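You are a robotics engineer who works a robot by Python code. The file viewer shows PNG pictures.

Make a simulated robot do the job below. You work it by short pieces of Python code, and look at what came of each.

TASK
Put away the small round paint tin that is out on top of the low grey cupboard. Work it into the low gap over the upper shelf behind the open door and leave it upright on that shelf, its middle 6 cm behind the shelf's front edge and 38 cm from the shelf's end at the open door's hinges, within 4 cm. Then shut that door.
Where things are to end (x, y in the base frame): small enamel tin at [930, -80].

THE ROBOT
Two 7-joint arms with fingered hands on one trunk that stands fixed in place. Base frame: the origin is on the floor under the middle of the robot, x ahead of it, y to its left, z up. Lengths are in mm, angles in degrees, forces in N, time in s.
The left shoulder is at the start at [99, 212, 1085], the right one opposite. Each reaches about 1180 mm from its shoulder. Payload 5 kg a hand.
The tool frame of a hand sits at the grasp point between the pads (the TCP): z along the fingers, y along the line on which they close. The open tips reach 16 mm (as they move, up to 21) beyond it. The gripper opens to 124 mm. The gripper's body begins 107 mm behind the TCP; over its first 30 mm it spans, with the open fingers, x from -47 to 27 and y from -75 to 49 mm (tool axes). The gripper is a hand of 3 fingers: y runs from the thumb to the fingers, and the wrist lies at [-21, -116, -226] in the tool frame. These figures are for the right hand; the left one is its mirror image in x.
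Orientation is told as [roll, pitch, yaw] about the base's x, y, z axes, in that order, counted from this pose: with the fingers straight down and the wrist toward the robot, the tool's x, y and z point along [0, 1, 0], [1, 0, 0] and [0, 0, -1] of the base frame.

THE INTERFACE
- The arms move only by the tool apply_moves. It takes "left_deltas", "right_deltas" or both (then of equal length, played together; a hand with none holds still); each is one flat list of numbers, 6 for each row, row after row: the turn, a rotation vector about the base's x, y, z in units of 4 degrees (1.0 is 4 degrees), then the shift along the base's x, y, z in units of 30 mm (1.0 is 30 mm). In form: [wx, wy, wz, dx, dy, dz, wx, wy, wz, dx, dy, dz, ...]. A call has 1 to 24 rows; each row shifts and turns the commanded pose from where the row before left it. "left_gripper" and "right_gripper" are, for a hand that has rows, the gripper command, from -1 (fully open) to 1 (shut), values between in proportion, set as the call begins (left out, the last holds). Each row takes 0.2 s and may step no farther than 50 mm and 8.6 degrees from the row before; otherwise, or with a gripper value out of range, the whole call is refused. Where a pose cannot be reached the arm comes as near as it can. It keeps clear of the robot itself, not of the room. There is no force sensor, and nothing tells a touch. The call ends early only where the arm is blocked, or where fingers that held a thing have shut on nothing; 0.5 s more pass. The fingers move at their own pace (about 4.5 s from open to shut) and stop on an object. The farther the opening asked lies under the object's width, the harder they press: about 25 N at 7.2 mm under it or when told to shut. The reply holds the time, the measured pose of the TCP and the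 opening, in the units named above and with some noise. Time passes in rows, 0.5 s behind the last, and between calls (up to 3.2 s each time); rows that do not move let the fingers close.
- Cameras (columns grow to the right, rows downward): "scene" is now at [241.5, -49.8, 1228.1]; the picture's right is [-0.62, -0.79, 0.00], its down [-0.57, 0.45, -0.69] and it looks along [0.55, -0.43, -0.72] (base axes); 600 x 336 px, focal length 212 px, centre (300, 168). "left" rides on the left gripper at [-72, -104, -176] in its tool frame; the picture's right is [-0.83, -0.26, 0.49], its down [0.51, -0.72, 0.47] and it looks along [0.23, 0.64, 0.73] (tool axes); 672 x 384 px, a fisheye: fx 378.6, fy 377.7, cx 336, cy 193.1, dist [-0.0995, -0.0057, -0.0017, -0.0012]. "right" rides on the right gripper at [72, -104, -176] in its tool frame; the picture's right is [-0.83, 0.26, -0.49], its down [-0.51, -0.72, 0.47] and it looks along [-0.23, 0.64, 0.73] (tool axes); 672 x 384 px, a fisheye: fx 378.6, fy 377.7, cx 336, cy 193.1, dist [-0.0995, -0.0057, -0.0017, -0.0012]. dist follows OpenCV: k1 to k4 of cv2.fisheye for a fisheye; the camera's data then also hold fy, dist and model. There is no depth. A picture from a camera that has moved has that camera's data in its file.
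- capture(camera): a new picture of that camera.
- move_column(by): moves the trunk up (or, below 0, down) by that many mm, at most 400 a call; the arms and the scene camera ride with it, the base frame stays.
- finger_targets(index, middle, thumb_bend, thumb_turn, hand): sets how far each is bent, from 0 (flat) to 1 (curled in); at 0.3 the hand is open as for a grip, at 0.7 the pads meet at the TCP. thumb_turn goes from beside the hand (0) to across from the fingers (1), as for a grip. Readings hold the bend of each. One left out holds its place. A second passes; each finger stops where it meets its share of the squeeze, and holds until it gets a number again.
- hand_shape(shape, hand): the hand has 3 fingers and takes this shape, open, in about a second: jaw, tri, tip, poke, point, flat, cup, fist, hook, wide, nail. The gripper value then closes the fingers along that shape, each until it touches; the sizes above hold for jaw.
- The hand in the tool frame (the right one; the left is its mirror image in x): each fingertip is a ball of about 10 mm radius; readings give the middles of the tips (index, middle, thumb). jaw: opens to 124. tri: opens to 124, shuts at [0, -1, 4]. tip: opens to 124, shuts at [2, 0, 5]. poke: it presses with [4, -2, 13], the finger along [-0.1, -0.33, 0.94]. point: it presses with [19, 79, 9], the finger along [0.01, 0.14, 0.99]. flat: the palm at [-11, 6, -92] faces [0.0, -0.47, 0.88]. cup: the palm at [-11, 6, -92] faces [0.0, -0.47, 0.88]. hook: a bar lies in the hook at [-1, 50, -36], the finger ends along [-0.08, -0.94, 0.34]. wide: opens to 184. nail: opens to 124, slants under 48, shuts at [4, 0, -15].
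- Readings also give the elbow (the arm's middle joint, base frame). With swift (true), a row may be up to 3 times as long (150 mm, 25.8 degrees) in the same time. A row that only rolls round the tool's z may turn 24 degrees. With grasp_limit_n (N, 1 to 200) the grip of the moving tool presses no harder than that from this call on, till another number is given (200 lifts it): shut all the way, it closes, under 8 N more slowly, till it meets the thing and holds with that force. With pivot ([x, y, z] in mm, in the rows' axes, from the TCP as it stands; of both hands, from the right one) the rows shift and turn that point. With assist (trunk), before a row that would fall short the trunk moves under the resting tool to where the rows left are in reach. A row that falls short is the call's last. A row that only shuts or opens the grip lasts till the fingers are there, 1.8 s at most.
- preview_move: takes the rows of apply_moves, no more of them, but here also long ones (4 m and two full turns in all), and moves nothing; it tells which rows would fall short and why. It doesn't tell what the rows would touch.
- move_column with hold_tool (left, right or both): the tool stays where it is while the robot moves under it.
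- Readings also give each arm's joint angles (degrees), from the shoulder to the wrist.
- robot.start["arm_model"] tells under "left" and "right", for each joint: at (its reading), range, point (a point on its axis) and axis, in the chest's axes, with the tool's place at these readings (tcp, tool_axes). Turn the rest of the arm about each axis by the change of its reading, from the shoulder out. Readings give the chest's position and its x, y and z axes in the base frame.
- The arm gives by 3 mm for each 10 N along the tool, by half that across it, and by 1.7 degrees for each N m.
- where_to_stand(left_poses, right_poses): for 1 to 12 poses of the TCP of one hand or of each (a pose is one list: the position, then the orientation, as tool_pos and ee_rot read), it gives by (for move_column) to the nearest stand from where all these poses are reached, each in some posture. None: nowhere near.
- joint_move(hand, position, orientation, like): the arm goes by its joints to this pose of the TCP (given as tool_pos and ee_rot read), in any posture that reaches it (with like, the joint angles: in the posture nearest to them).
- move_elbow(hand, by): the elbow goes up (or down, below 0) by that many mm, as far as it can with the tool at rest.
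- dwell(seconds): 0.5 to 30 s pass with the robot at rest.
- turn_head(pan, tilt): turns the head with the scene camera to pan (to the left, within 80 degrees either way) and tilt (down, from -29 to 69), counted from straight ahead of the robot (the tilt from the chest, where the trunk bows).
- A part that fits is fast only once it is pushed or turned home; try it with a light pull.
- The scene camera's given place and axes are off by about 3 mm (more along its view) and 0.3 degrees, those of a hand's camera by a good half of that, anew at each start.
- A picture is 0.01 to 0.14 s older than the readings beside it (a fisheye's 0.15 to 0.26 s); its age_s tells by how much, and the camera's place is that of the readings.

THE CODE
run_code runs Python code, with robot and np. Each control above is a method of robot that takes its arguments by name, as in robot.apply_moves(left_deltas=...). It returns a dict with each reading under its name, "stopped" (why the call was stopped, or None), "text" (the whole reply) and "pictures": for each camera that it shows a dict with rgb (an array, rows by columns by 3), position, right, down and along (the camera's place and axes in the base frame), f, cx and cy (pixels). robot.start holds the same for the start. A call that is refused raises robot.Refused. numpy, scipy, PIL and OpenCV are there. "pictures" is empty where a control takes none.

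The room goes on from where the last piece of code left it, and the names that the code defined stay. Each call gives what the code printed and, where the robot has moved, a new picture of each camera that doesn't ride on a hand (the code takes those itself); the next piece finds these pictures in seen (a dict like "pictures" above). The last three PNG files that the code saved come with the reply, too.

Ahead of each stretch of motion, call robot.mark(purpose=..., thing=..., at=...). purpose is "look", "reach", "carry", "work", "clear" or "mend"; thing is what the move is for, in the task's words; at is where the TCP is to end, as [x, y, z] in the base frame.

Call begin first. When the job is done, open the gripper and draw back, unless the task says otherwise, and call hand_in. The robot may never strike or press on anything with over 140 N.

Request:
begin()

```text
The code runs in /workdir/runs/start0.
t: 0.0
left_tool_pos: [635.7, 85.5, 985.1]
left_ee_rot: [0.0, 0.0, 0.1]
left_grip_width: 123.8
left_shape: jaw
left_bend: [0.3, 0.3, 0.3, 0.97]
left_fingertips: [[-8.9, 71.0, 4.2], [16.3, 72.0, 4.5], [0.0, -72.2, 2.2]]
left_joint angles: [106.1, 36.8, -48.3, 130.5, 54.8, -115.2, 68.8]
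left_elbow: [482.6, 475.2, 971.2]
right_tool_pos: [567.5, -399.0, 981.7]
right_ee_rot: [0.1, 0.0, 0.0]
right_grip_width: 123.7
right_shape: jaw
right_bend: [0.3, 0.3, 0.3, 0.97]
right_fingertips: [[9.0, 70.5, 4.3], [-16.3, 71.8, 4.9], [0.0, -71.9, 2.0]]
right_joint angles: [33.1, 85.6, 24.5, 134.0, 76.5, -81.1, 42.7]
right_elbow: [132.9, -690.6, 1063.0]
trunk travel left (down, up): [-273.0, 290.0]
chest position: [83.4, -0.4, 1097.5]
chest axes: [[0.8065, 0.0, -0.5912], [0.0, 1.0, 0.0], [0.5912, 0.0, 0.8065]]
head pan, tilt: [-38.3, 46.0]
at 0 s; pictures: scene
```

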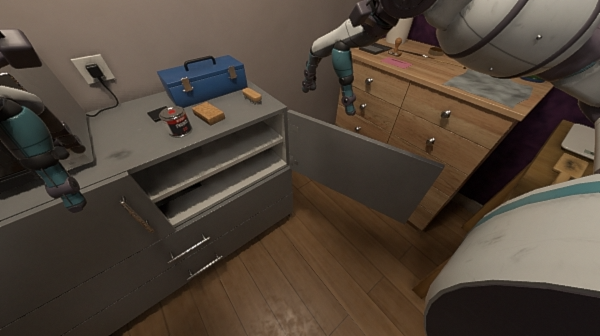

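```python
import json, pprint
from PIL import Image
s=robot.start
for k,v in s.items():
    if k not in('pictures','text'): print(k, v)
for c,p in s['pictures'].items():
    print(c,{k:v for k,v in p.items() if k!='rgb'})
def save(p,name,sc=2,box=None):
    im=Image.fromarray(np.asarray(p['rgb']).astype(np.uint8))
    if box: im=im.crop(box)
    im=im.resize((int(im.width*sc),int(im.height*sc)),Image.LANCZOS); im.save(name)
P0={}
for c in ['scene','left','right']:
    r=robot.capture(camera=c); P0[c]=r['pictures'][c]
    print(c,{k:v for k,v in P0[c].items() if k!='rgb'})
    save(P0[c],c+'0.png',3 if c=='scene' else 2)
```

```text
stopped None
t 0.0
left_tool_pos [635.7, 85.5, 985.1]
left_ee_rot [0.0, 0.0, 0.1]
left_grip_width 123.8
left_shape jaw
left_bend [0.3, 0.3, 0.3, 0.97]
left_fingertips [[-8.9, 71.0, 4.2], [16.3, 72.0, 4.5], [0.0, -72.2, 2.2]]
left_joint angles [106.1, 36.8, -48.3, 130.5, 54.8, -115.2, 68.8]
left_elbow [482.6, 475.2, 971.2]
right_tool_pos [567.5, -399.0, 981.7]
right_ee_rot [0.1, 0.0, 0.0]
right_grip_width 123.7
right_shape jaw
right_bend [0.3, 0.3, 0.3, 0.97]
right_fingertips [[9.0, 70.5, 4.3], [-16.3, 71.8, 4.9], [0.0, -71.9, 2.0]]
right_joint angles [33.1, 85.6, 24.5, 134.0, 76.5, -81.1, 42.7]
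right_elbow [132.9, -690.6, 1063.0]
trunk travel left (down, up) [-273.0, 290.0]
chest position [83.4, -0.4, 1097.5]
chest axes [[0.8065, 0.0, -0.5912], [0.0, 1.0, 0.0], [0.5912, 0.0, 0.8065]]
head pan, tilt [-38.3, 46.0]
arm_model {'left': {'at': [106.09, 36.83, -48.32, 130.52, 54.85, -115.17, 68.82], 'range': [[-66.0, 170.0], [-23.0, 147.0], [-147.0, 147.0], [2.0, 144.0], [-164.0, 164.0], [-115.0, 115.0], [-172.0, 172.0]], 'point': [[20.0, 127.9, 0.0], [20.0, 211.7, 0.0], [130.4, 297.8, 31.8], [396.7, 477.0, 133.6], [379.3, 360.2, 219.0], [285.3, 106.8, 349.9], [338.0, 106.8, 334.0]], 'axis': [[0.0, -1.0, 0.0], [-0.2772, 0.0, 0.9608], [-0.7691, -0.5994, -0.2219], [0.59, -0.5323, -0.6071], [0.3128, 0.8439, -0.4359], [-0.2689, -0.3615, -0.8928], [-0.9575, -0.0001, 0.2884]], 'slides': [False, False, False, False, False, False, False], 'tcp': [512.0, 85.4, 236.5], 'tool_axes': [[-0.0001, 1.0, -0.0001], [0.8066, 0.0002, 0.5911], [0.5911, 0.0, -0.8066]]}, 'right': {'at': [33.14, 85.62, 24.45, 133.97, 76.52, -81.1, 42.66], 'range': [[-66.0, 170.0], [-23.0, 147.0], [-147.0, 147.0], [2.0, 144.0], [-164.0, 164.0], [-115.0, 115.0], [-172.0, 172.0]], 'point': [[20.0, -128.0, 0.0], [20.0, -211.7, 0.0], [26.0, -354.8, -9.2], [59.2, -689.9, -0.3], [124.2, -621.8, 111.1], [231.5, -420.8, 306.7], [284.1, -420.8, 290.8]], 'axis': [[0.0, -1.0, 0.0], [-0.8374, 0.0, -0.5466], [0.0417, -0.9971, -0.0639], [-0.8428, -0.0695, 0.5338], [0.3573, 0.6695, 0.6512], [0.1952, -0.7354, 0.6489], [0.9577, 0.0001, -0.2879]], 'slides': [False, False, False, False, False, False, False], 'tcp': [458.2, -399.4, 193.3], 'tool_axes': [[-0.0001, 1.0, 0.0], [0.8062, 0.0001, 0.5916], [0.5916, 0.0001, -0.8062]]}}
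scene {'position': array([ 241.5,  -49.8, 1228.1]), 'right': array([-0.6194, -0.7851,  0.    ]), 'down': array([-0.5651,  0.4458, -0.6942]), 'along': array([ 0.545 , -0.4299, -0.7198]), 'f': 212.4, 'cx': 300.0, 'cy': 168.0, 'age_s': 0.04}
right {'position': array([ 463.3, -327. , 1158.6]), 'right': array([ 0.262 , -0.8297,  0.4928]), 'down': array([-0.7214, -0.5077, -0.4711]), 'along': array([ 0.6411, -0.232 , -0.7316]), 'f': 378.6, 'cx': 336.0, 'cy': 193.1, 'fy': 377.7, 'dist': array([-0.0995, -0.0057, -0.0017, -0.0012]), 'model': 'fisheye', 'age_s': 0.182}
left {'position': array([ 531.8,   13.6, 1161.3]), 'right': array([-0.2615, -0.8305, -0.4917]), 'down': array([-0.7218,  0.5066, -0.4716]), 'along': array([ 0.6408,  0.2317, -0.7319]), 'f': 378.6, 'cx': 336.0, 'cy': 193.1, 'fy': 377.7, 'dist': array([-0.0995, -0.0057, -0.0017, -0.0012]), 'model': 'fisheye', 'age_s': 0.192}
scene {'position': array([ 241.5,  -49.8, 1228.1]), 'right': array([-0.6194, -0.7851,  0.    ]), 'down': array([-0.5651,  0.4458, -0.6942]), 'along': array([ 0.545 , -0.4299, -0.7198]), 'f': 212.4, 'cx': 300.0, 'cy': 168.0, 'age_s': 0.04}
left {'position': array([ 531.8,   13.6, 1161.3]), 'right': array([-0.2615, -0.8305, -0.4917]), 'down': array([-0.7218,  0.5066, -0.4716]), 'along': array([ 0.6408,  0.2317, -0.7319]), 'f': 378.6, 'cx': 336.0, 'cy': 193.1, 'fy': 377.7, 'dist': array([-0.0995, -0.0057, -0.0017, -0.0012]), 'model': 'fisheye', 'age_s': 0.192}
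right {'position': array([ 463.3, -327. , 1158.6]), 'right': array([ 0.262 , -0.8297,  0.4928]), 'down': array([-0.7214, -0.5077, -0.4711]), 'along': array([ 0.6411, -0.232 , -0.7316]), 'f': 378.6, 'cx': 336.0, 'cy': 193.1, 'fy': 377.7, 'dist': array([-0.0995, -0.0057, -0.0017, -0.0012]), 'model': 'fisheye', 'age_s': 0.182}
at 0 s; pictures: scene0.png, left0.png, right0.png
```

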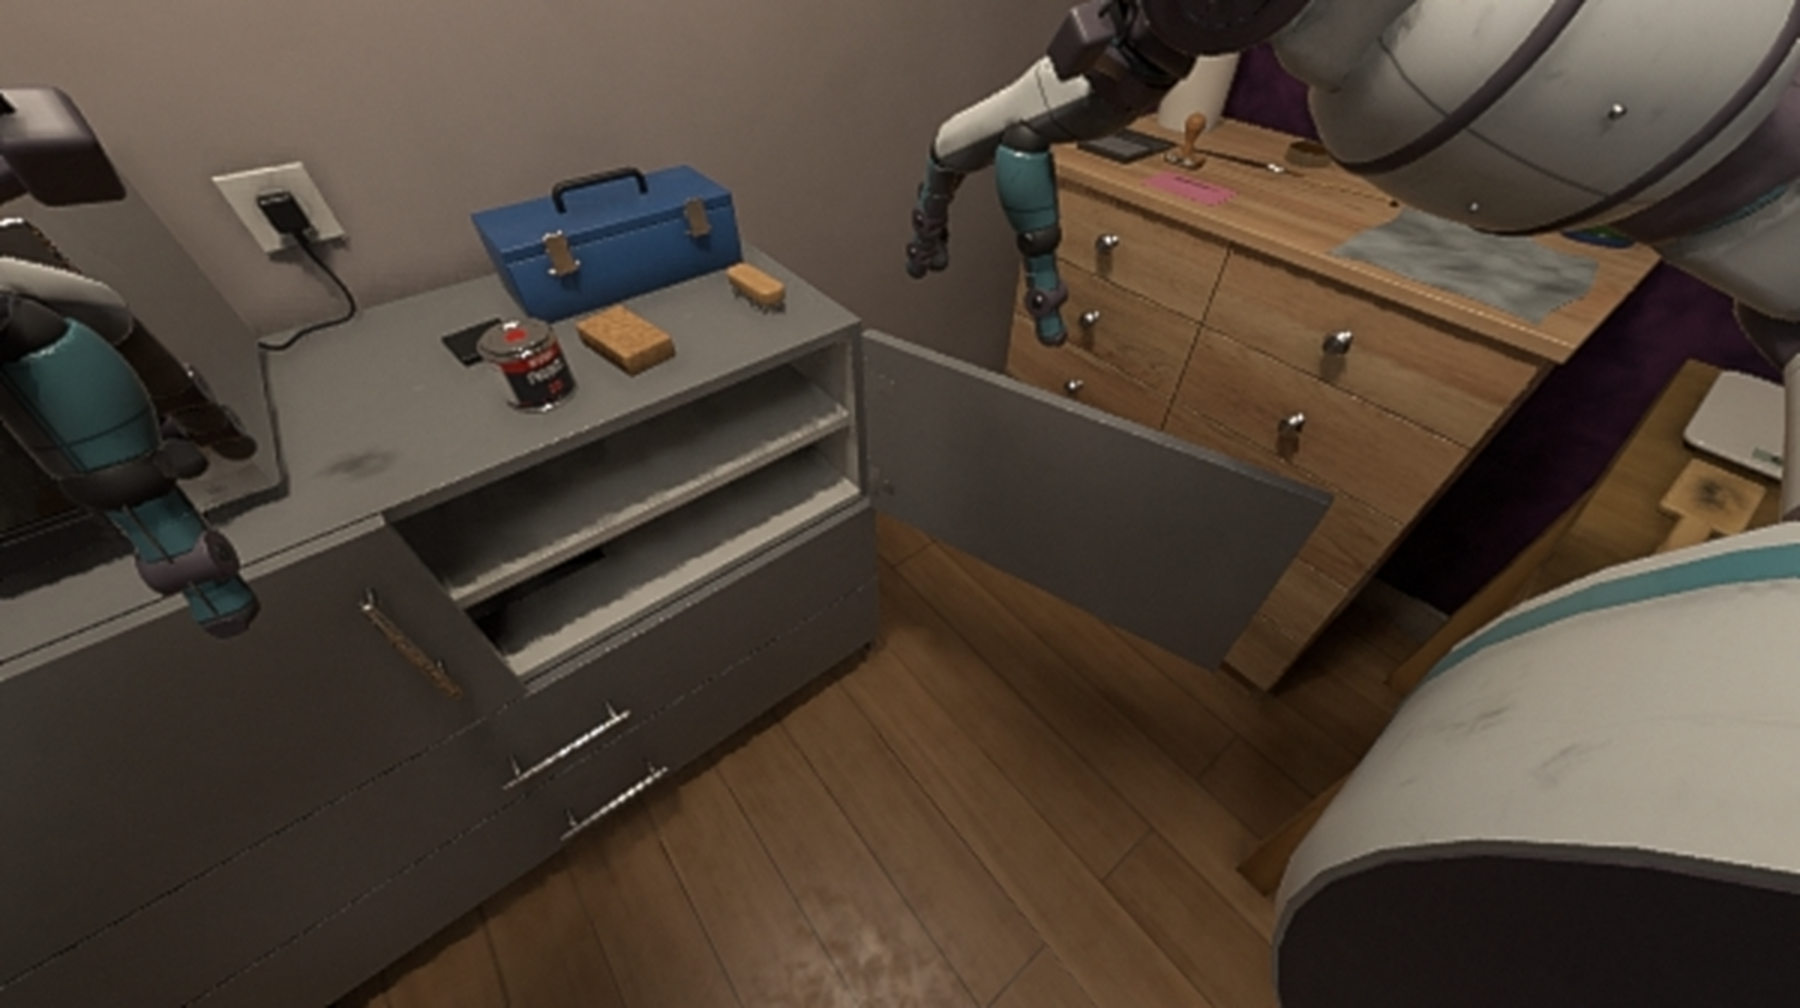

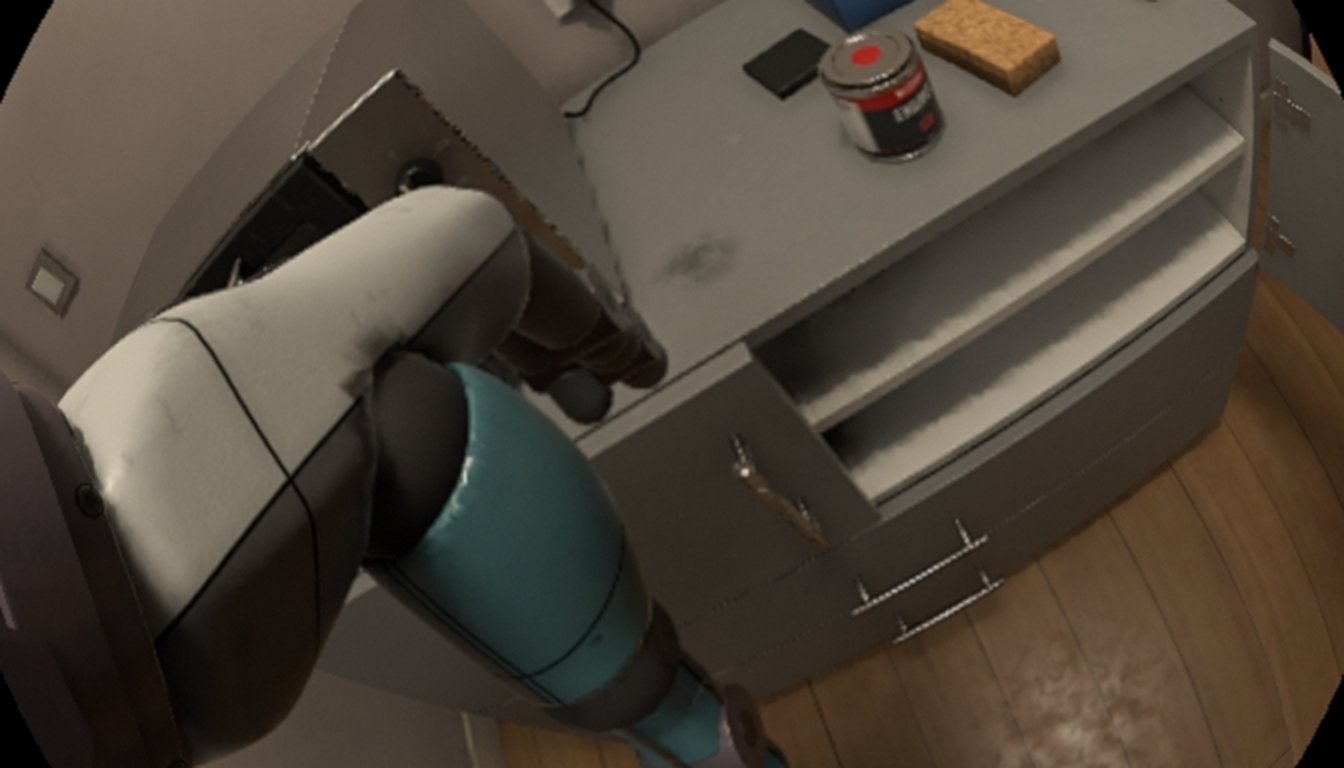

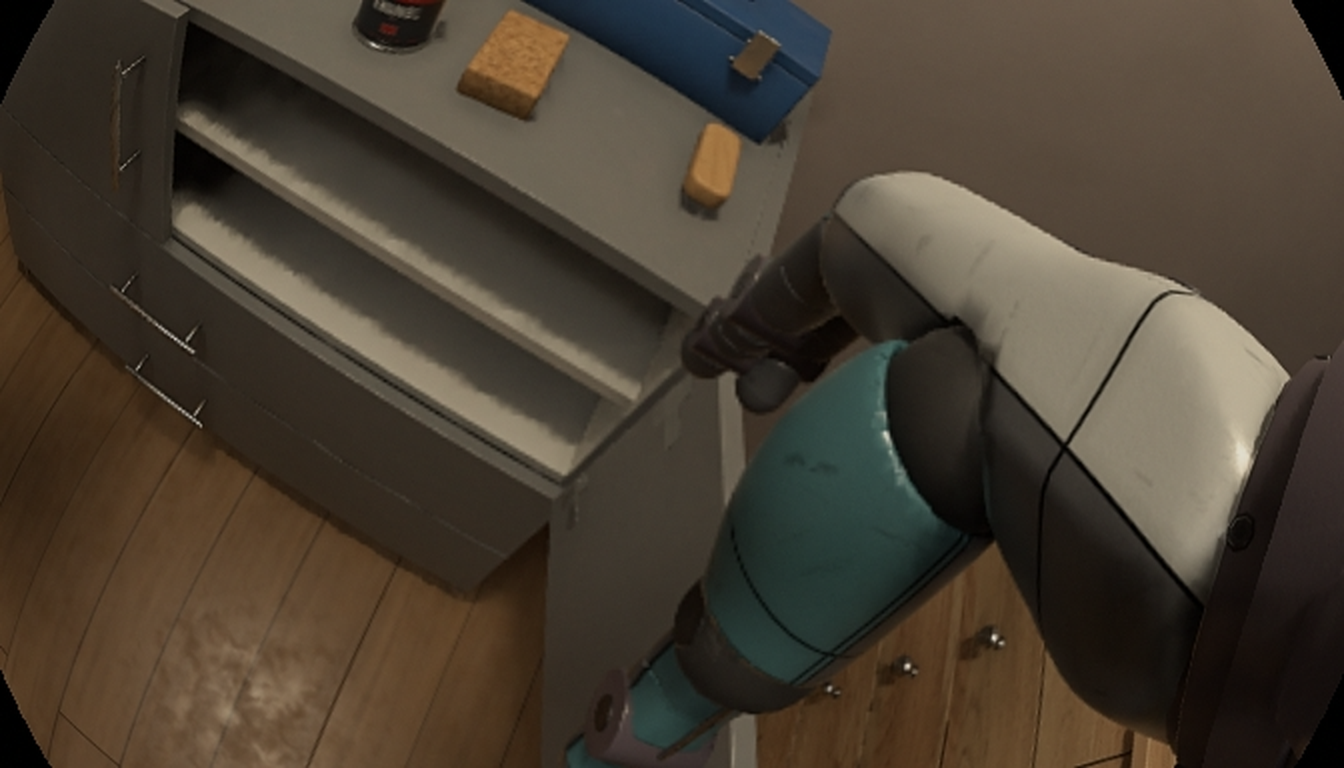

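```python
import cv2
from PIL import ImageDraw
def ray(p,u,v):
    if p.get('model')=='fisheye':
        K=np.array([[p['f'],0,p['cx']],[0,p['fy'],p['cy']],[0,0,1]],float)
        xd=(u-p['cx'])/p['f']; yd=(v-p['cy'])/p['fy']; rd=np.hypot(xd,yd); th=rd; k=p['dist']
        for _ in range(30):
            f=th*(1+k[0]*th**2+k[1]*th**4+k[2]*th**6+k[3]*th**8)-rd
            th-=f/(1+3*k[0]*th**2+5*k[1]*th**4+7*k[2]*th**6+9*k[3]*th**8)
        d=np.array([np.sin(th)*xd/max(rd,1e-9),np.sin(th)*yd/max(rd,1e-9),np.cos(th)])
    else:
        d=np.array([(u-p['cx'])/p['f'],(v-p['cy'])/p['f'],1.])
    w=d[0]*np.array(p['right'])+d[1]*np.array(p['down'])+d[2]*np.array(p['along'])
    return np.array(p['position'],float), w/np.linalg.norm(w)
def proj(p,X):
    X=np.atleast_2d(np.array(X,float))-np.array(p['position'])
    x=X@np.array(p['right']); y=X@np.array(p['down']); z=X@np.array(p['along'])
    if p.get('model')=='fisheye':
        r=np.hypot(x,y); th=np.arctan2(r,z); k=p['dist']
        td=th*(1+k[0]*th**2+k[1]*th**4+k[2]*th**6+k[3]*th**8)
        return np.c_[p['cx']+p['f']*td*x/np.maximum(r,1e-9), p['cy']+p['fy']*td*y/np.maximum(r,1e-9)]
    return np.c_[p['cx']+p['f']*x/z, p['cy']+p['f']*y/z]
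def tri(obs):
    A=np.zeros((3,3));b=np.zeros(3)
    for p,u,v in obs:
        o,d=ray(p,u,v); M=np.eye(3)-np.outer(d,d); A+=M; b+=M@o
    X=np.linalg.solve(A,b)
    return X.round(1),[ (proj(p,X)[0]-[u,v]).round(1).tolist() for p,u,v in obs]
def onplane(p,u,v,ax,val):
    o,d=ray(p,u,v); return (o+d*(val-o[ax])/d[ax]).round(1)
def zoom(p,name,box,sc=6,step=10,pts=None,lines=None,gamma=1.0):
    a=np.asarray(p['rgb']).astype(float)
    a=(255*(a/255)**gamma).clip(0,255).astype(np.uint8)
    im=Image.fromarray(a).crop(box); im=im.resize((im.width*sc,im.height*sc),Image.BICUBIC)
    d=ImageDraw.Draw(im)
    # continuous coords: pixel centre at integer+0.5 -> coordinate as in crop edges
    for x in range((box[0]//step+1)*step,box[2],step):
        X=(x-box[0])*sc; d.line([X,0,X,8],fill='yellow'); d.text((X+2,8),str(x),fill='yellow')
        for y in range((box[1]//step+1)*step,box[3],step):
            Y=(y-box[1])*sc; d.ellipse([X-1,Y-1,X+1,Y+1],fill='yellow')
    for y in range((box[1]//step+1)*step,box[3],step):
        Y=(y-box[1])*sc; d.line([0,Y,8,Y],fill='yellow'); d.text((10,Y-5),str(y),fill='yellow')
    if pts is not None:
        for u,v in proj(p,pts):
            X=(u-box[0])*sc;Y=(v-box[1])*sc; d.ellipse([X-2,Y-2,X+2,Y+2],fill='lime')
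    for L in (lines or []):
        q=proj(p,L); d.line([((u-box[0])*sc,(v-box[1])*sc) for u,v in q],fill='cyan',width=1)
    im.save(name)
def avg(c,n=6):
    ps=[robot.capture(camera=c)['pictures'][c] for _ in range(n)]
    p=dict(ps[-1]); p['rgb']=np.mean([np.asarray(q['rgb'],float) for q in ps],0)
    for k in('position','right','down','along'): p[k]=np.mean([q[k] for q in ps],0)
    return p
zoom(P0['scene'],'a.png',(110,70,310,250),7,gamma=0.7)
zoom(P0['left'],'b.png',(350,0,672,280),4,20,gamma=0.7)
zoom(P0['right'],'c.png',(50,0,400,270),4,20,gamma=0.7)
```

```text
at 0 s; pictures: a.png, b.png, c.png
```

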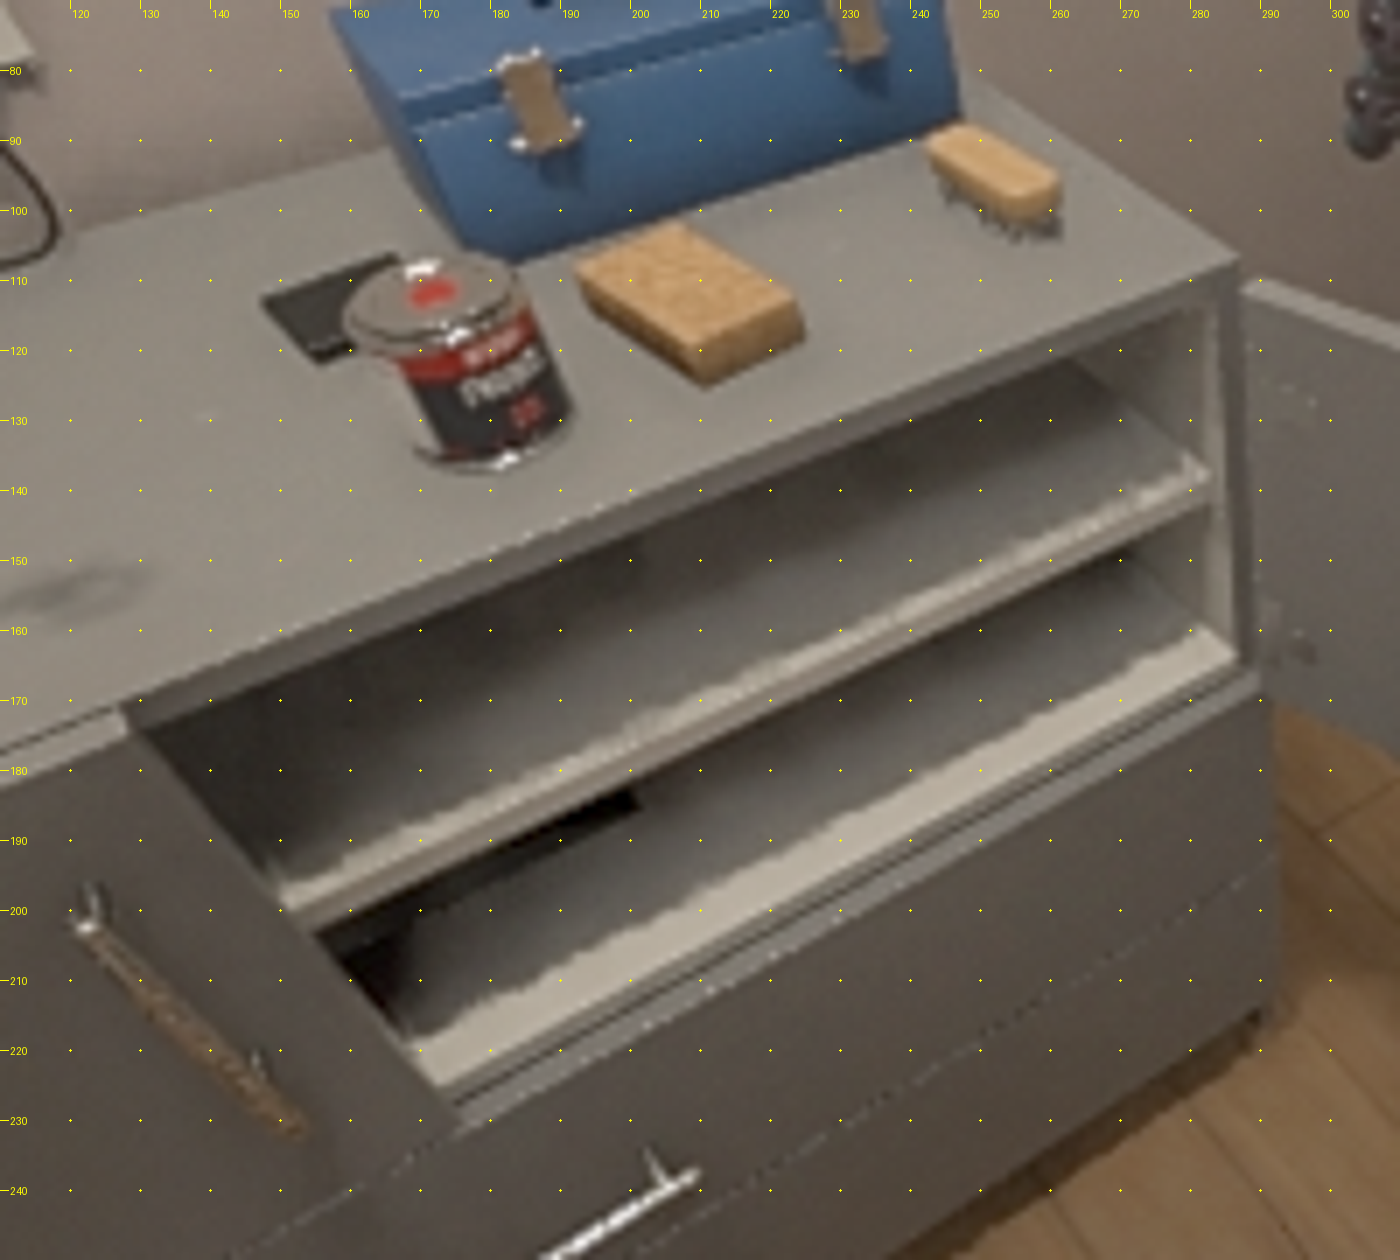

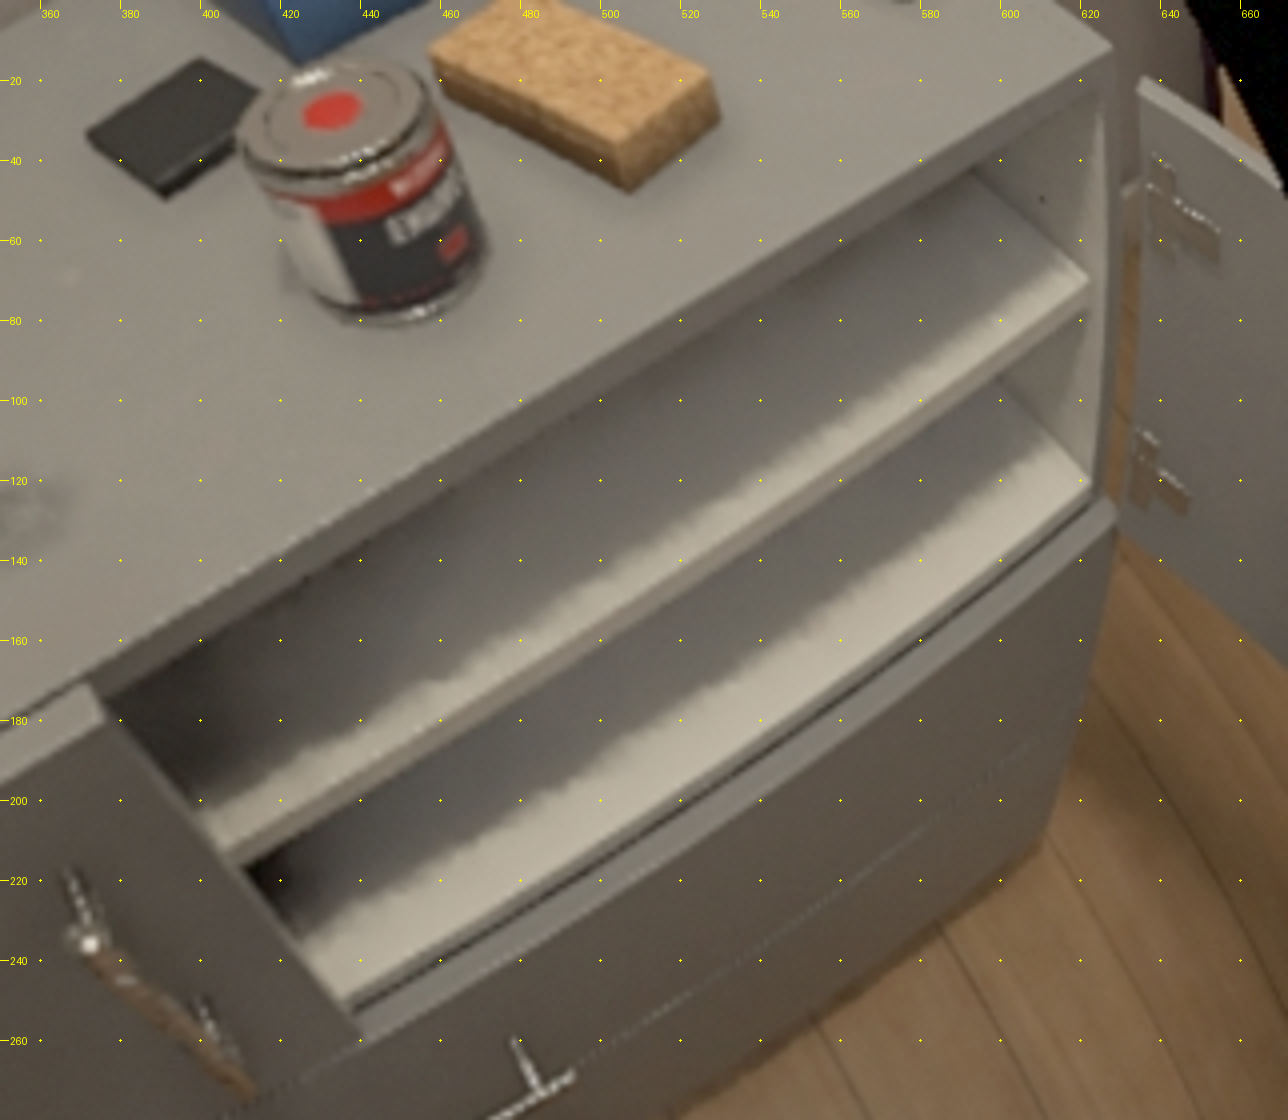

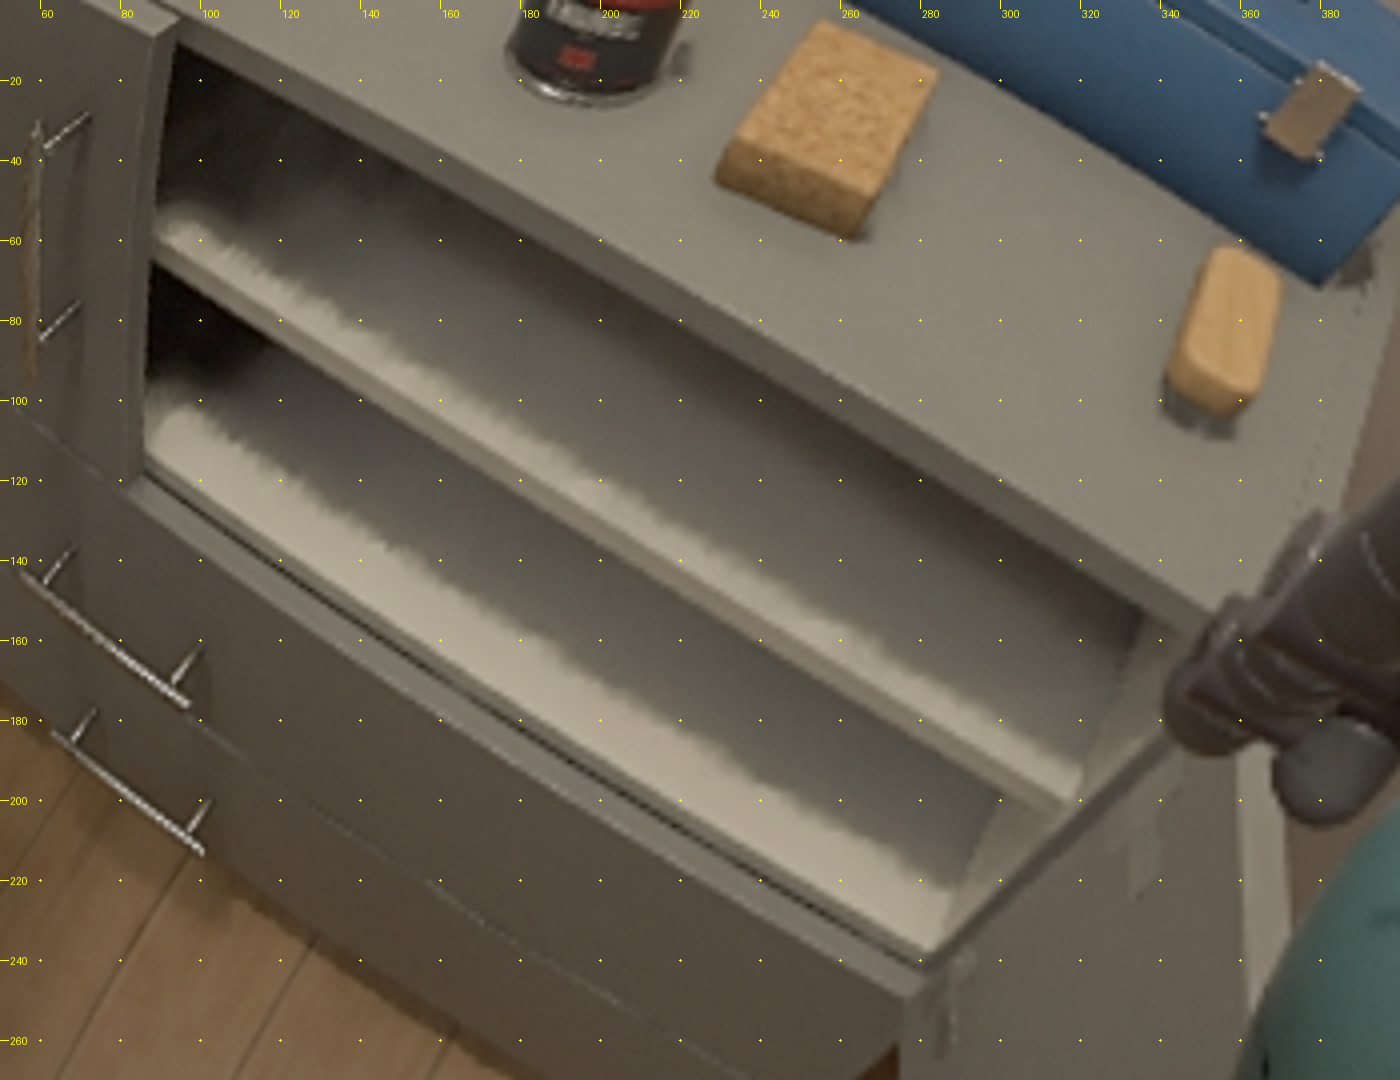

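```python
S,L,R=P0['scene'],P0['left'],P0['right']
def s_(x,y): return (S,110+x/7,70+y/7)
def l_(x,y): return (L,350+x/4,y/4)
def r_(x,y): return (R,50+x/4,y/4)
pts={
'top corner':[s_(1238,258),l_(1111,47)],
'tin dot':[s_(433,293),l_(332,111)],
'tin label':[s_(526,410),l_(454,243),r_(577,58)],
'cork bl':[s_(705,387),l_(630,192),r_(714,181)],
'cork br':[s_(806,337),l_(721,120),r_(852,237)],
'cork tl back':[s_(576,265),l_(429,46),r_(823,20)],
'shelf end top':[s_(1211,474),l_(1089,277),r_(1071,799)],
'bottom end':[s_(1238,657),l_(1092,485),r_(932,950)],
'ldoor top outer':[s_(128,732),l_(104,716),r_(157,35)],
'ldoor top inner':[s_(116,706),l_(87,683),r_(177,20)],
'ldoor bot outer':[s_(468,1127),l_(370,1041),r_(126,490)],
'drawer corner':[s_(1263,688),l_(1116,522),r_(905,997)],
'handle end':[s_(697,1173),l_(574,1075),r_(188,706)],
'black corner':[s_(261,299),l_(86,135)],
'toolbox r':[s_(965,120),r_(1320,288)],
'door top inner hinge':[s_(1243,291),l_(1138,90)],
}
for k,o in pts.items(): print(k,*tri(o))
zoom(S,'a.png',(270,90,470,250),7,gamma=0.7)
zoom(R,'b.png',(250,150,450,384),5,gamma=0.7)
```

```text
top corner [ 846.4 -463.5  808.3] [[0.0, -0.4], [0.1, 0.8]]
tin dot [930.9 -98.4 883. ] [[0.1, -0.4], [-0.1, 0.9]]
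tin label [ 918.2 -114.4  821.9] [[1.3, -0.4], [-2.5, -0.7], [-1.6, 0.8]]
cork bl [ 917.6 -192.9  801.3] [[1.0, -0.4], [-1.9, -0.7], [-1.6, 0.6]]
cork br [ 928.2 -252.   802. ] [[1.1, -0.6], [-2.2, -0.9], [-2.3, 1.0]]
cork tl back [1025.8 -175.7  826.3] [[1.1, -0.6], [-2.0, -0.2], [-1.5, 0.7]]
shelf end top [ 870.2 -457.   650.7] [[1.1, -0.7], [-1.4, -0.4], [-2.2, 0.1]]
bottom end [ 857.4 -458.6  498. ] [[0.7, -0.7], [-1.4, -0.8], [-2.0, 1.1]]
ldoor top outer [843.8  75.5 793.1] [[1.3, -0.3], [-2.6, -1.6], [-1.3, 1.2]]
ldoor top inner [857.4  75.6 795.3] [[1.6, 0.1], [-2.5, -1.4], [-1.0, 0.4]]
ldoor bot outer [837.2  73.6 481.2] [[0.9, -0.8], [-2.1, -0.7], [-1.2, 1.5]]
drawer corner [ 830.9 -458.5  489.4] [[0.5, -0.8], [-1.0, 0.1], [-1.2, 1.0]]
handle end [799.8 -10.5 380.5] [[1.3, -0.8], [-2.2, -0.2], [-1.2, 0.8]]
black corner [1091.6  -36.8  826.1] [[0.1, -0.3], [-0.2, 0.6]]
toolbox r [1127.6 -444.6  786.6] [[-0.1, -0.2], [-0.2, 0.4]]
door top inner hinge [ 820.  -447.7  806.7] [[0.1, -0.5], [0.1, 1.0]]
at 0 s; pictures: a.png, b.png
```

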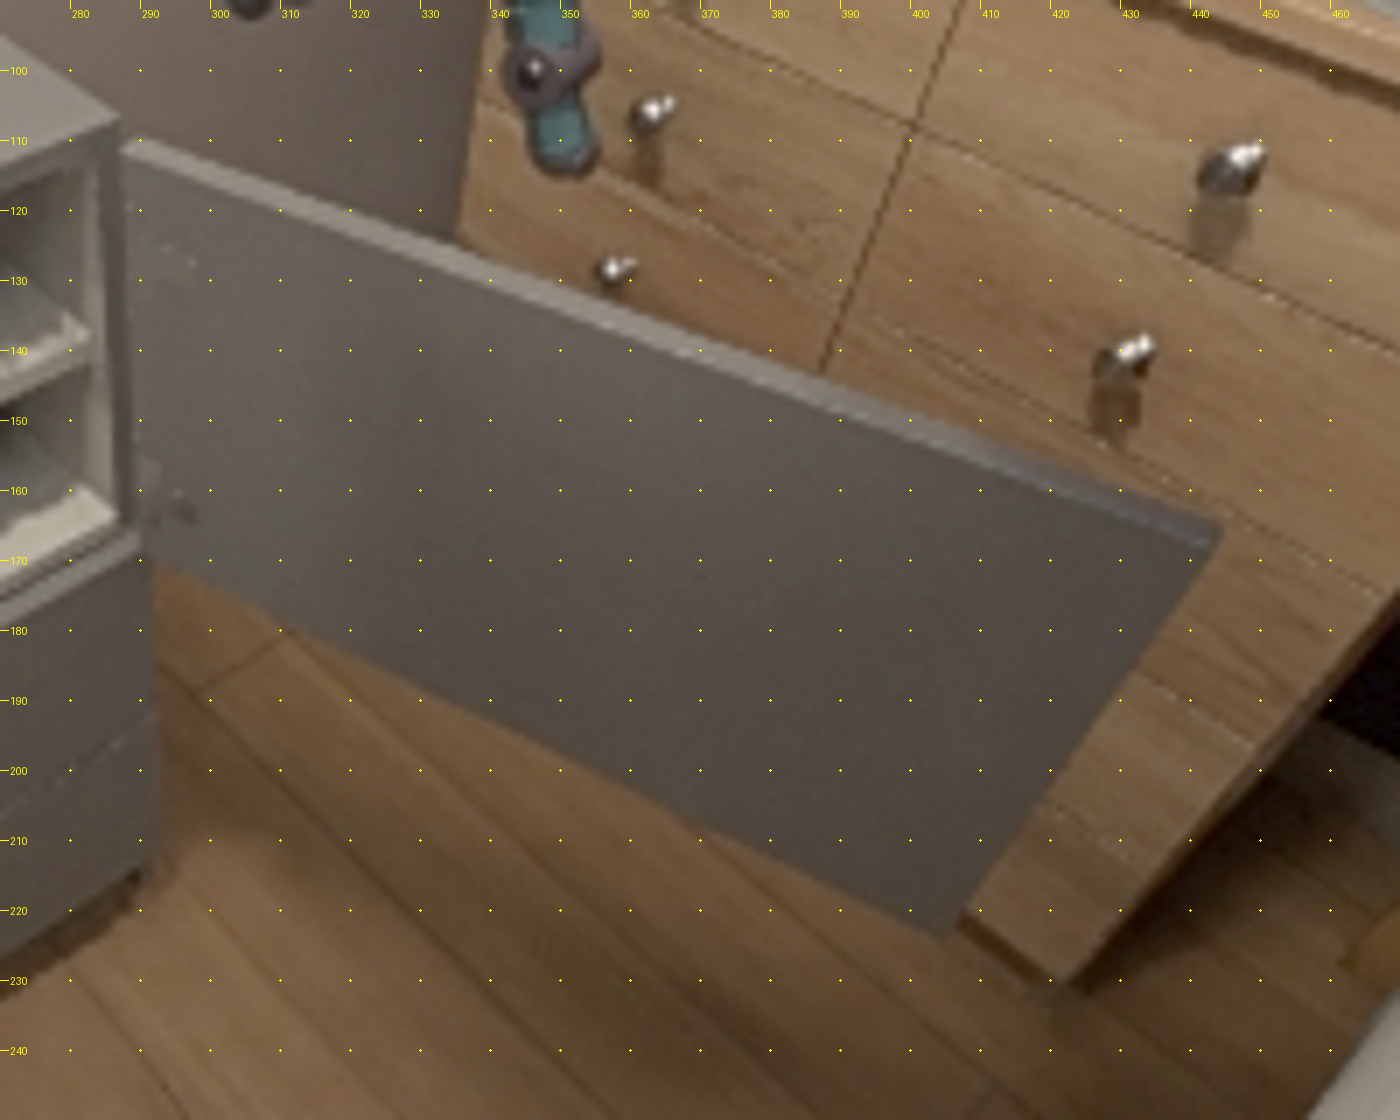

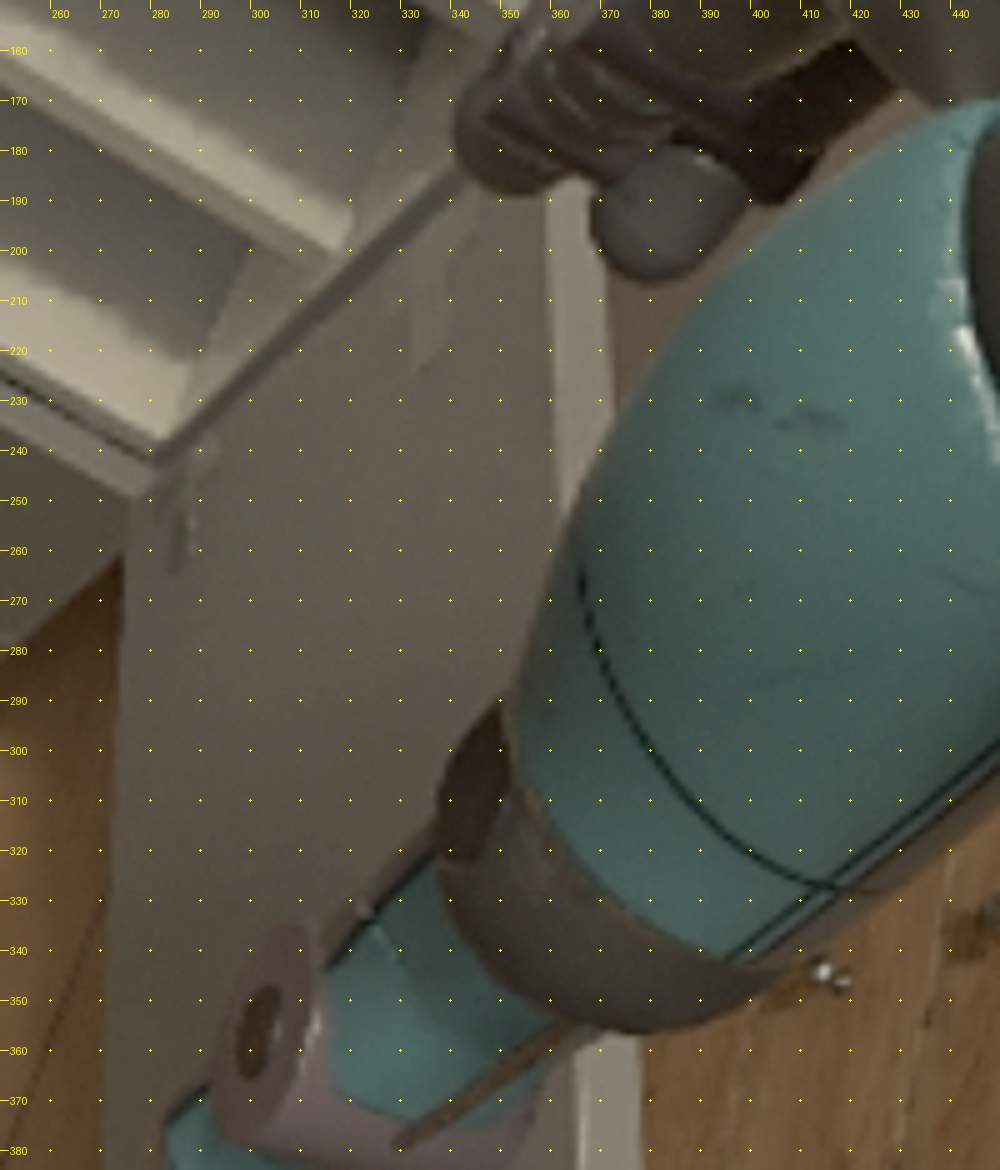

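```python
from scipy.optimize import least_squares
from scipy.spatial.transform import Rotation as Rot
def corr(p,c):
    # c: rotvec(deg) & shift in camera axes
    M=np.array([p['right'],p['down'],p['along']]).T
    U,_,Vt=np.linalg.svd(M); M=U@Vt
    M2=M@Rot.from_rotvec(np.radians(c[:3])).as_matrix()
    q=dict(p); q['right'],q['down'],q['along']=M2.T; q['position']=np.array(p['position'])+M@c[3:]
    return q
names=list(pts); cams=[S,L,R]
def ci(p): return [i for i,c in enumerate(cams) if c is p][0]
def res(x):
    C=x[:18].reshape(3,6); X=x[18:].reshape(-1,3); cc=[corr(c,C[i]) for i,c in enumerate(cams)]
    r=[]
    for j,k in enumerate(names):
        for p,u,v in pts[k]: r+=list((proj(cc[ci(p)],X[j])[0]-[u,v])/0.4)
    r+=list(C[0]/[.3,.3,.3,3,3,5])+list(C[1]/[.2,.2,.2,2,2,3])+list(C[2]/[.2,.2,.2,2,2,3])
    P=dict(zip(names,X))
    for k in['cork bl','cork br','toolbox r']: r.append((P[k][2]-P['top corner'][2])/1.5)
    r+=list((P['ldoor top outer']-P['ldoor bot outer'])[:2]/1.)
    r.append(P['ldoor top outer'][2]-P['ldoor top inner'][2]); r.append(P['ldoor top outer'][2]-P['door top inner hinge'][2])
    r.append((P['ldoor bot outer'][2]-P['drawer corner'][2]-1)/2)
    return np.array(r)
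x0=np.r_[np.zeros(18),np.concatenate([tri(pts[k])[0] for k in names])]
sol=least_squares(res,x0,loss='soft_l1'); C0=sol.x[:18].reshape(3,6); print(C0.round(2),sol.cost)
for k,X in zip(names,sol.x[18:].reshape(-1,3)): print(k,X.round(1))
Sc,Lc,Rc=[corr(c,C0[i]) for i,c in enumerate(cams)]
```

```text
[[ 0.21  0.1   0.02  1.16  0.45  0.18]
 [ 0.05 -0.42  0.02 -0.34 -1.89  1.29]
 [-0.01 -0.   -0.08 -1.    0.59 -1.51]] 14.345364033352723
top corner [ 859.8 -474.3  799.9]
tin dot [ 955.4 -102.6  871.1]
tin label [ 919.5 -114.1  822.2]
cork bl [ 920.6 -192.7  800.3]
cork br [ 932.1 -252.6  800.4]
cork tl back [1028.2 -175.4  826.5]
shelf end top [ 877.4 -461.7  643.5]
bottom end [ 864.9 -462.6  489.3]
ldoor top outer [841.9  75.1 796.1]
ldoor top inner [857.6  76.  796.1]
ldoor bot outer [840.8  75.  479. ]
drawer corner [ 839.  -462.5  479.1]
handle end [803.4  -9.8 376.6]
black corner [1137.4  -38.4  804.6]
toolbox r [1104.9 -439.4  799.6]
door top inner hinge [ 834.8 -460.7  796. ]
at 0 s; pictures: none, as the robot has not moved
```

```python
def circ(c,r,z,n=60):
    t=np.linspace(0,2*np.pi,n); return np.c_[c[0]+r*np.cos(t),c[1]+r*np.sin(t),np.full(n,z)]
def seg(a,b,n=30): return np.linspace(a,b,n)
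SA,LA,RA=[corr(avg(c,5),C0[i]) for i,c in enumerate(['scene','left','right'])]
zoom(SA,'a.png',(150,95,205,145),20,5,gamma=0.7)
zoom(LA,'b.png',(400,5,485,90),12,5,gamma=0.7)
zoom(RA,'c.png',(165,0,235,35),16,5,gamma=0.7)
```

```text
at 0 s; pictures: a.png, b.png, c.png
```

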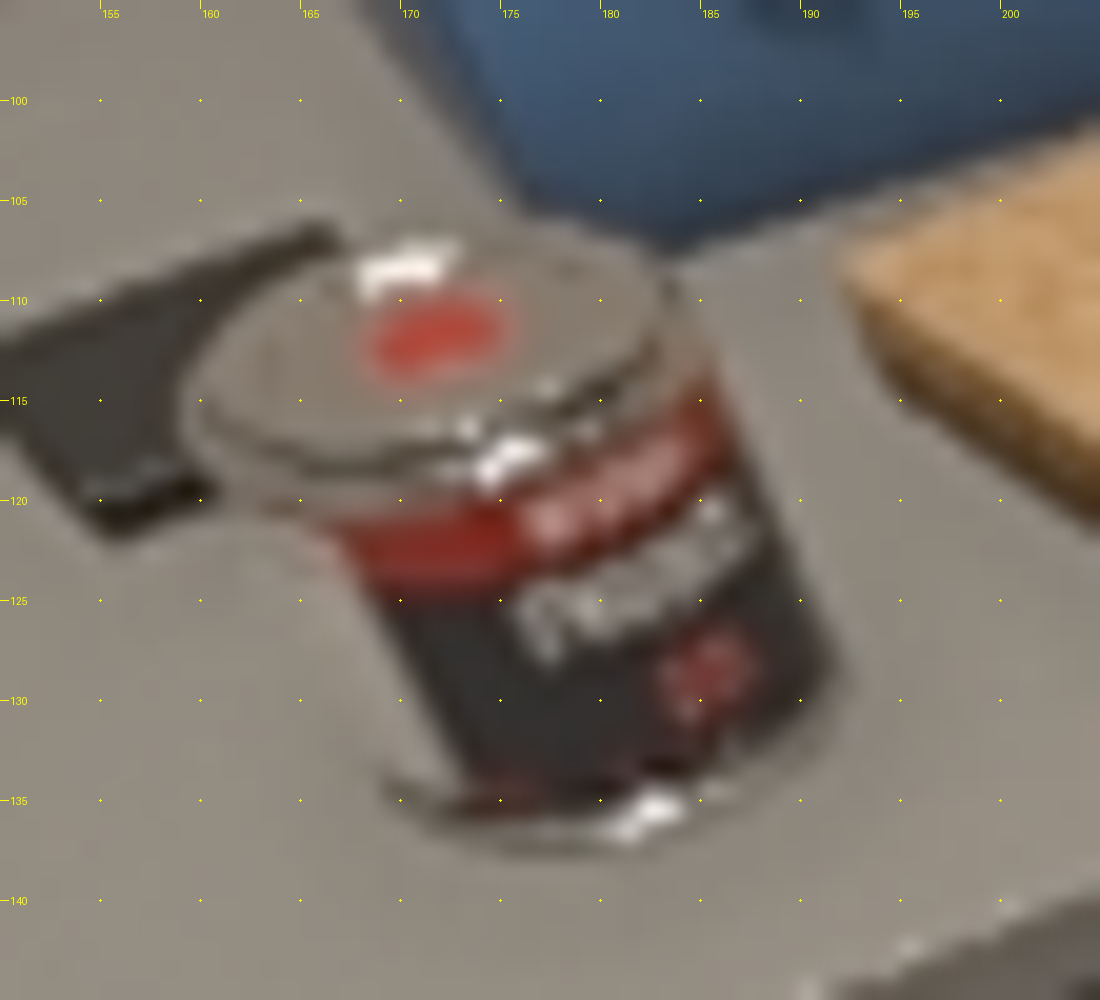

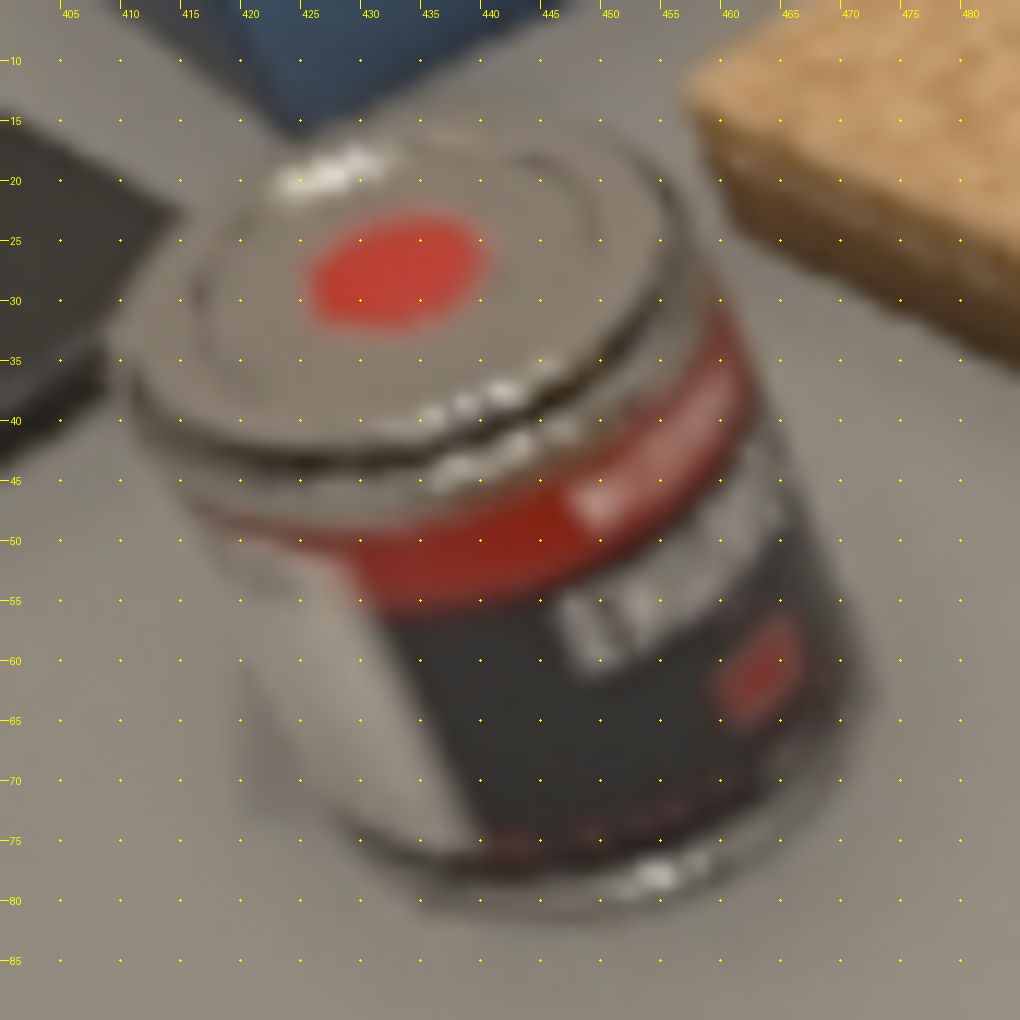

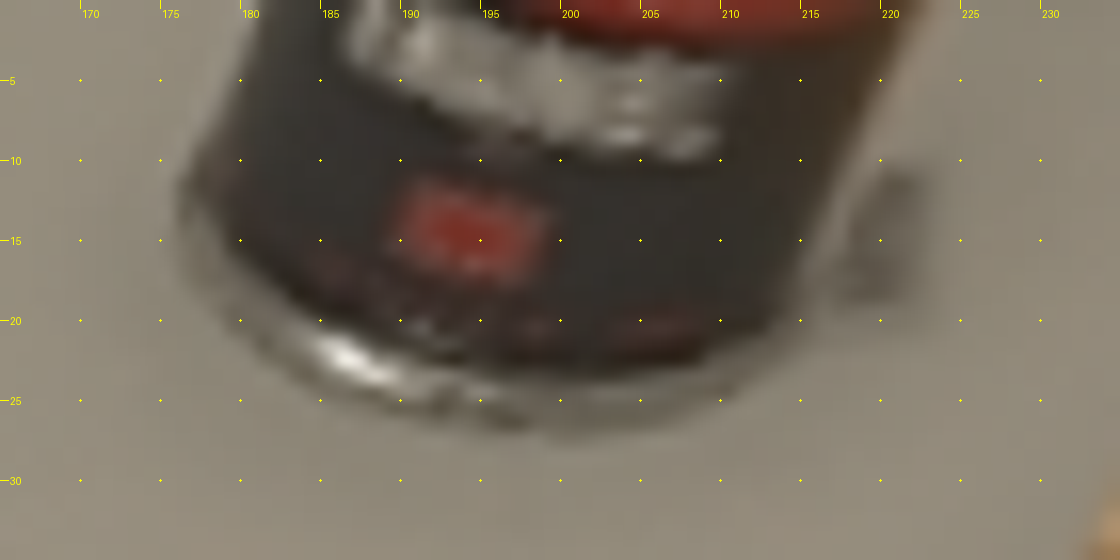

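```python
bot=[(LA,400+x/12,5+y/12) for x,y in[(340,840),(430,905),(570,925),(720,892),(830,810),(875,700)]]+[(RA,165+x/16,y/16) for x,y in[(178,240),(240,345),(400,415),(580,440),(750,398)]]+[(SA,150+x/20,95+y/20) for x,y in[(430,830),(560,858),(700,830),(810,760)]]
top=[(LA,400+x/12,5+y/12) for x,y in[(110,335),(185,215),(330,140),(600,135),(672,210),(600,340),(330,445),(180,420)]]+[(SA,150+x/20,95+y/20) for x,y in[(180,400),(240,305),(340,255),(665,290),(330,460)]]
def rt(x):
    r=[np.hypot(*(onplane(p,u,v,2,800)[:2]-x[:2]))-x[2] for p,u,v in bot]
    for p,u,v in top:
        o,d=ray(p,u,v); X=o+d*(x[3]-o[2])/d[2]; r.append(np.hypot(*(X[:2]-x[:2]))-x[2])
    r+=list(proj(LA,[x[0],x[1],x[3]])[0]-[400+397/12,5+273/12])
    return r
f=least_squares(rt,[953,-102,37,872]); print(f.x,np.round(f.fun,1))
tc=f.x
lines=[circ(tc,tc[2],800),circ(tc,tc[2],tc[3])]
xf=859
lines+=[seg([xf,76,800],[xf,-476,800]),seg([xf,76,782],[xf,-460,782]),seg([873,76,645],[873,-460,645]),seg([873,76,627],[873,-460,627])]
zoom(SA,'a.png',(110,70,310,250),7,gamma=0.7,lines=lines)
zoom(LA,'b.png',(350,0,672,280),4,20,gamma=0.7,lines=lines)
zoom(RA,'c.png',(50,0,400,270),4,20,gamma=0.7,lines=lines)
for nm,(x,y),z in [('door free top inner',(1209,548),796),('door free top outer',(1224,524),796),('door free bot inner',(941,940),481),('hinge top inner',(122,152),796),('hinge top outer',(137,137),796)]:
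    print(nm,onplane(Sc,270+x/7,90+y/7,2,z))
for u,v in[(359.5,190),(362,245),(365,360),(366,383),(372.5,230),(378,360)]: print(onplane(Rc,u,v,2,796))
```

```text
[ 948.78933582 -101.45548763   34.88334048  875.33658233] [ 3.   0.6 -0.6  0.1 -0.1 -0.  -1.1  0.2  0.3  2.9  5.   0.1  0.6  1.4
  0.6  1.4  0.7 -1.6 -2.3 -1.8 -3.6 -3.2 -1.7  1.  -0.8 -1.7 -0.9  1.4
  0.4  0. ]
door free top inner [ 317.8 -627.7  796. ]
door free top outer [ 320.7 -646.1  796. ]
door free bot inner [ 316.5 -631.   481. ]
hinge top inner [ 833.6 -459.3  796. ]
hinge top outer [ 841.1 -474.9  796. ]
[ 806.9 -471.6  796. ]
[ 727.7 -497.5  796. ]
[ 585.2 -543.1  796. ]
[ 557.9 -552.8  796. ]
[ 757.7 -506.5  796. ]
[ 591.2 -560.5  796. ]
at 0 s; pictures: a.png, b.png, c.png
```

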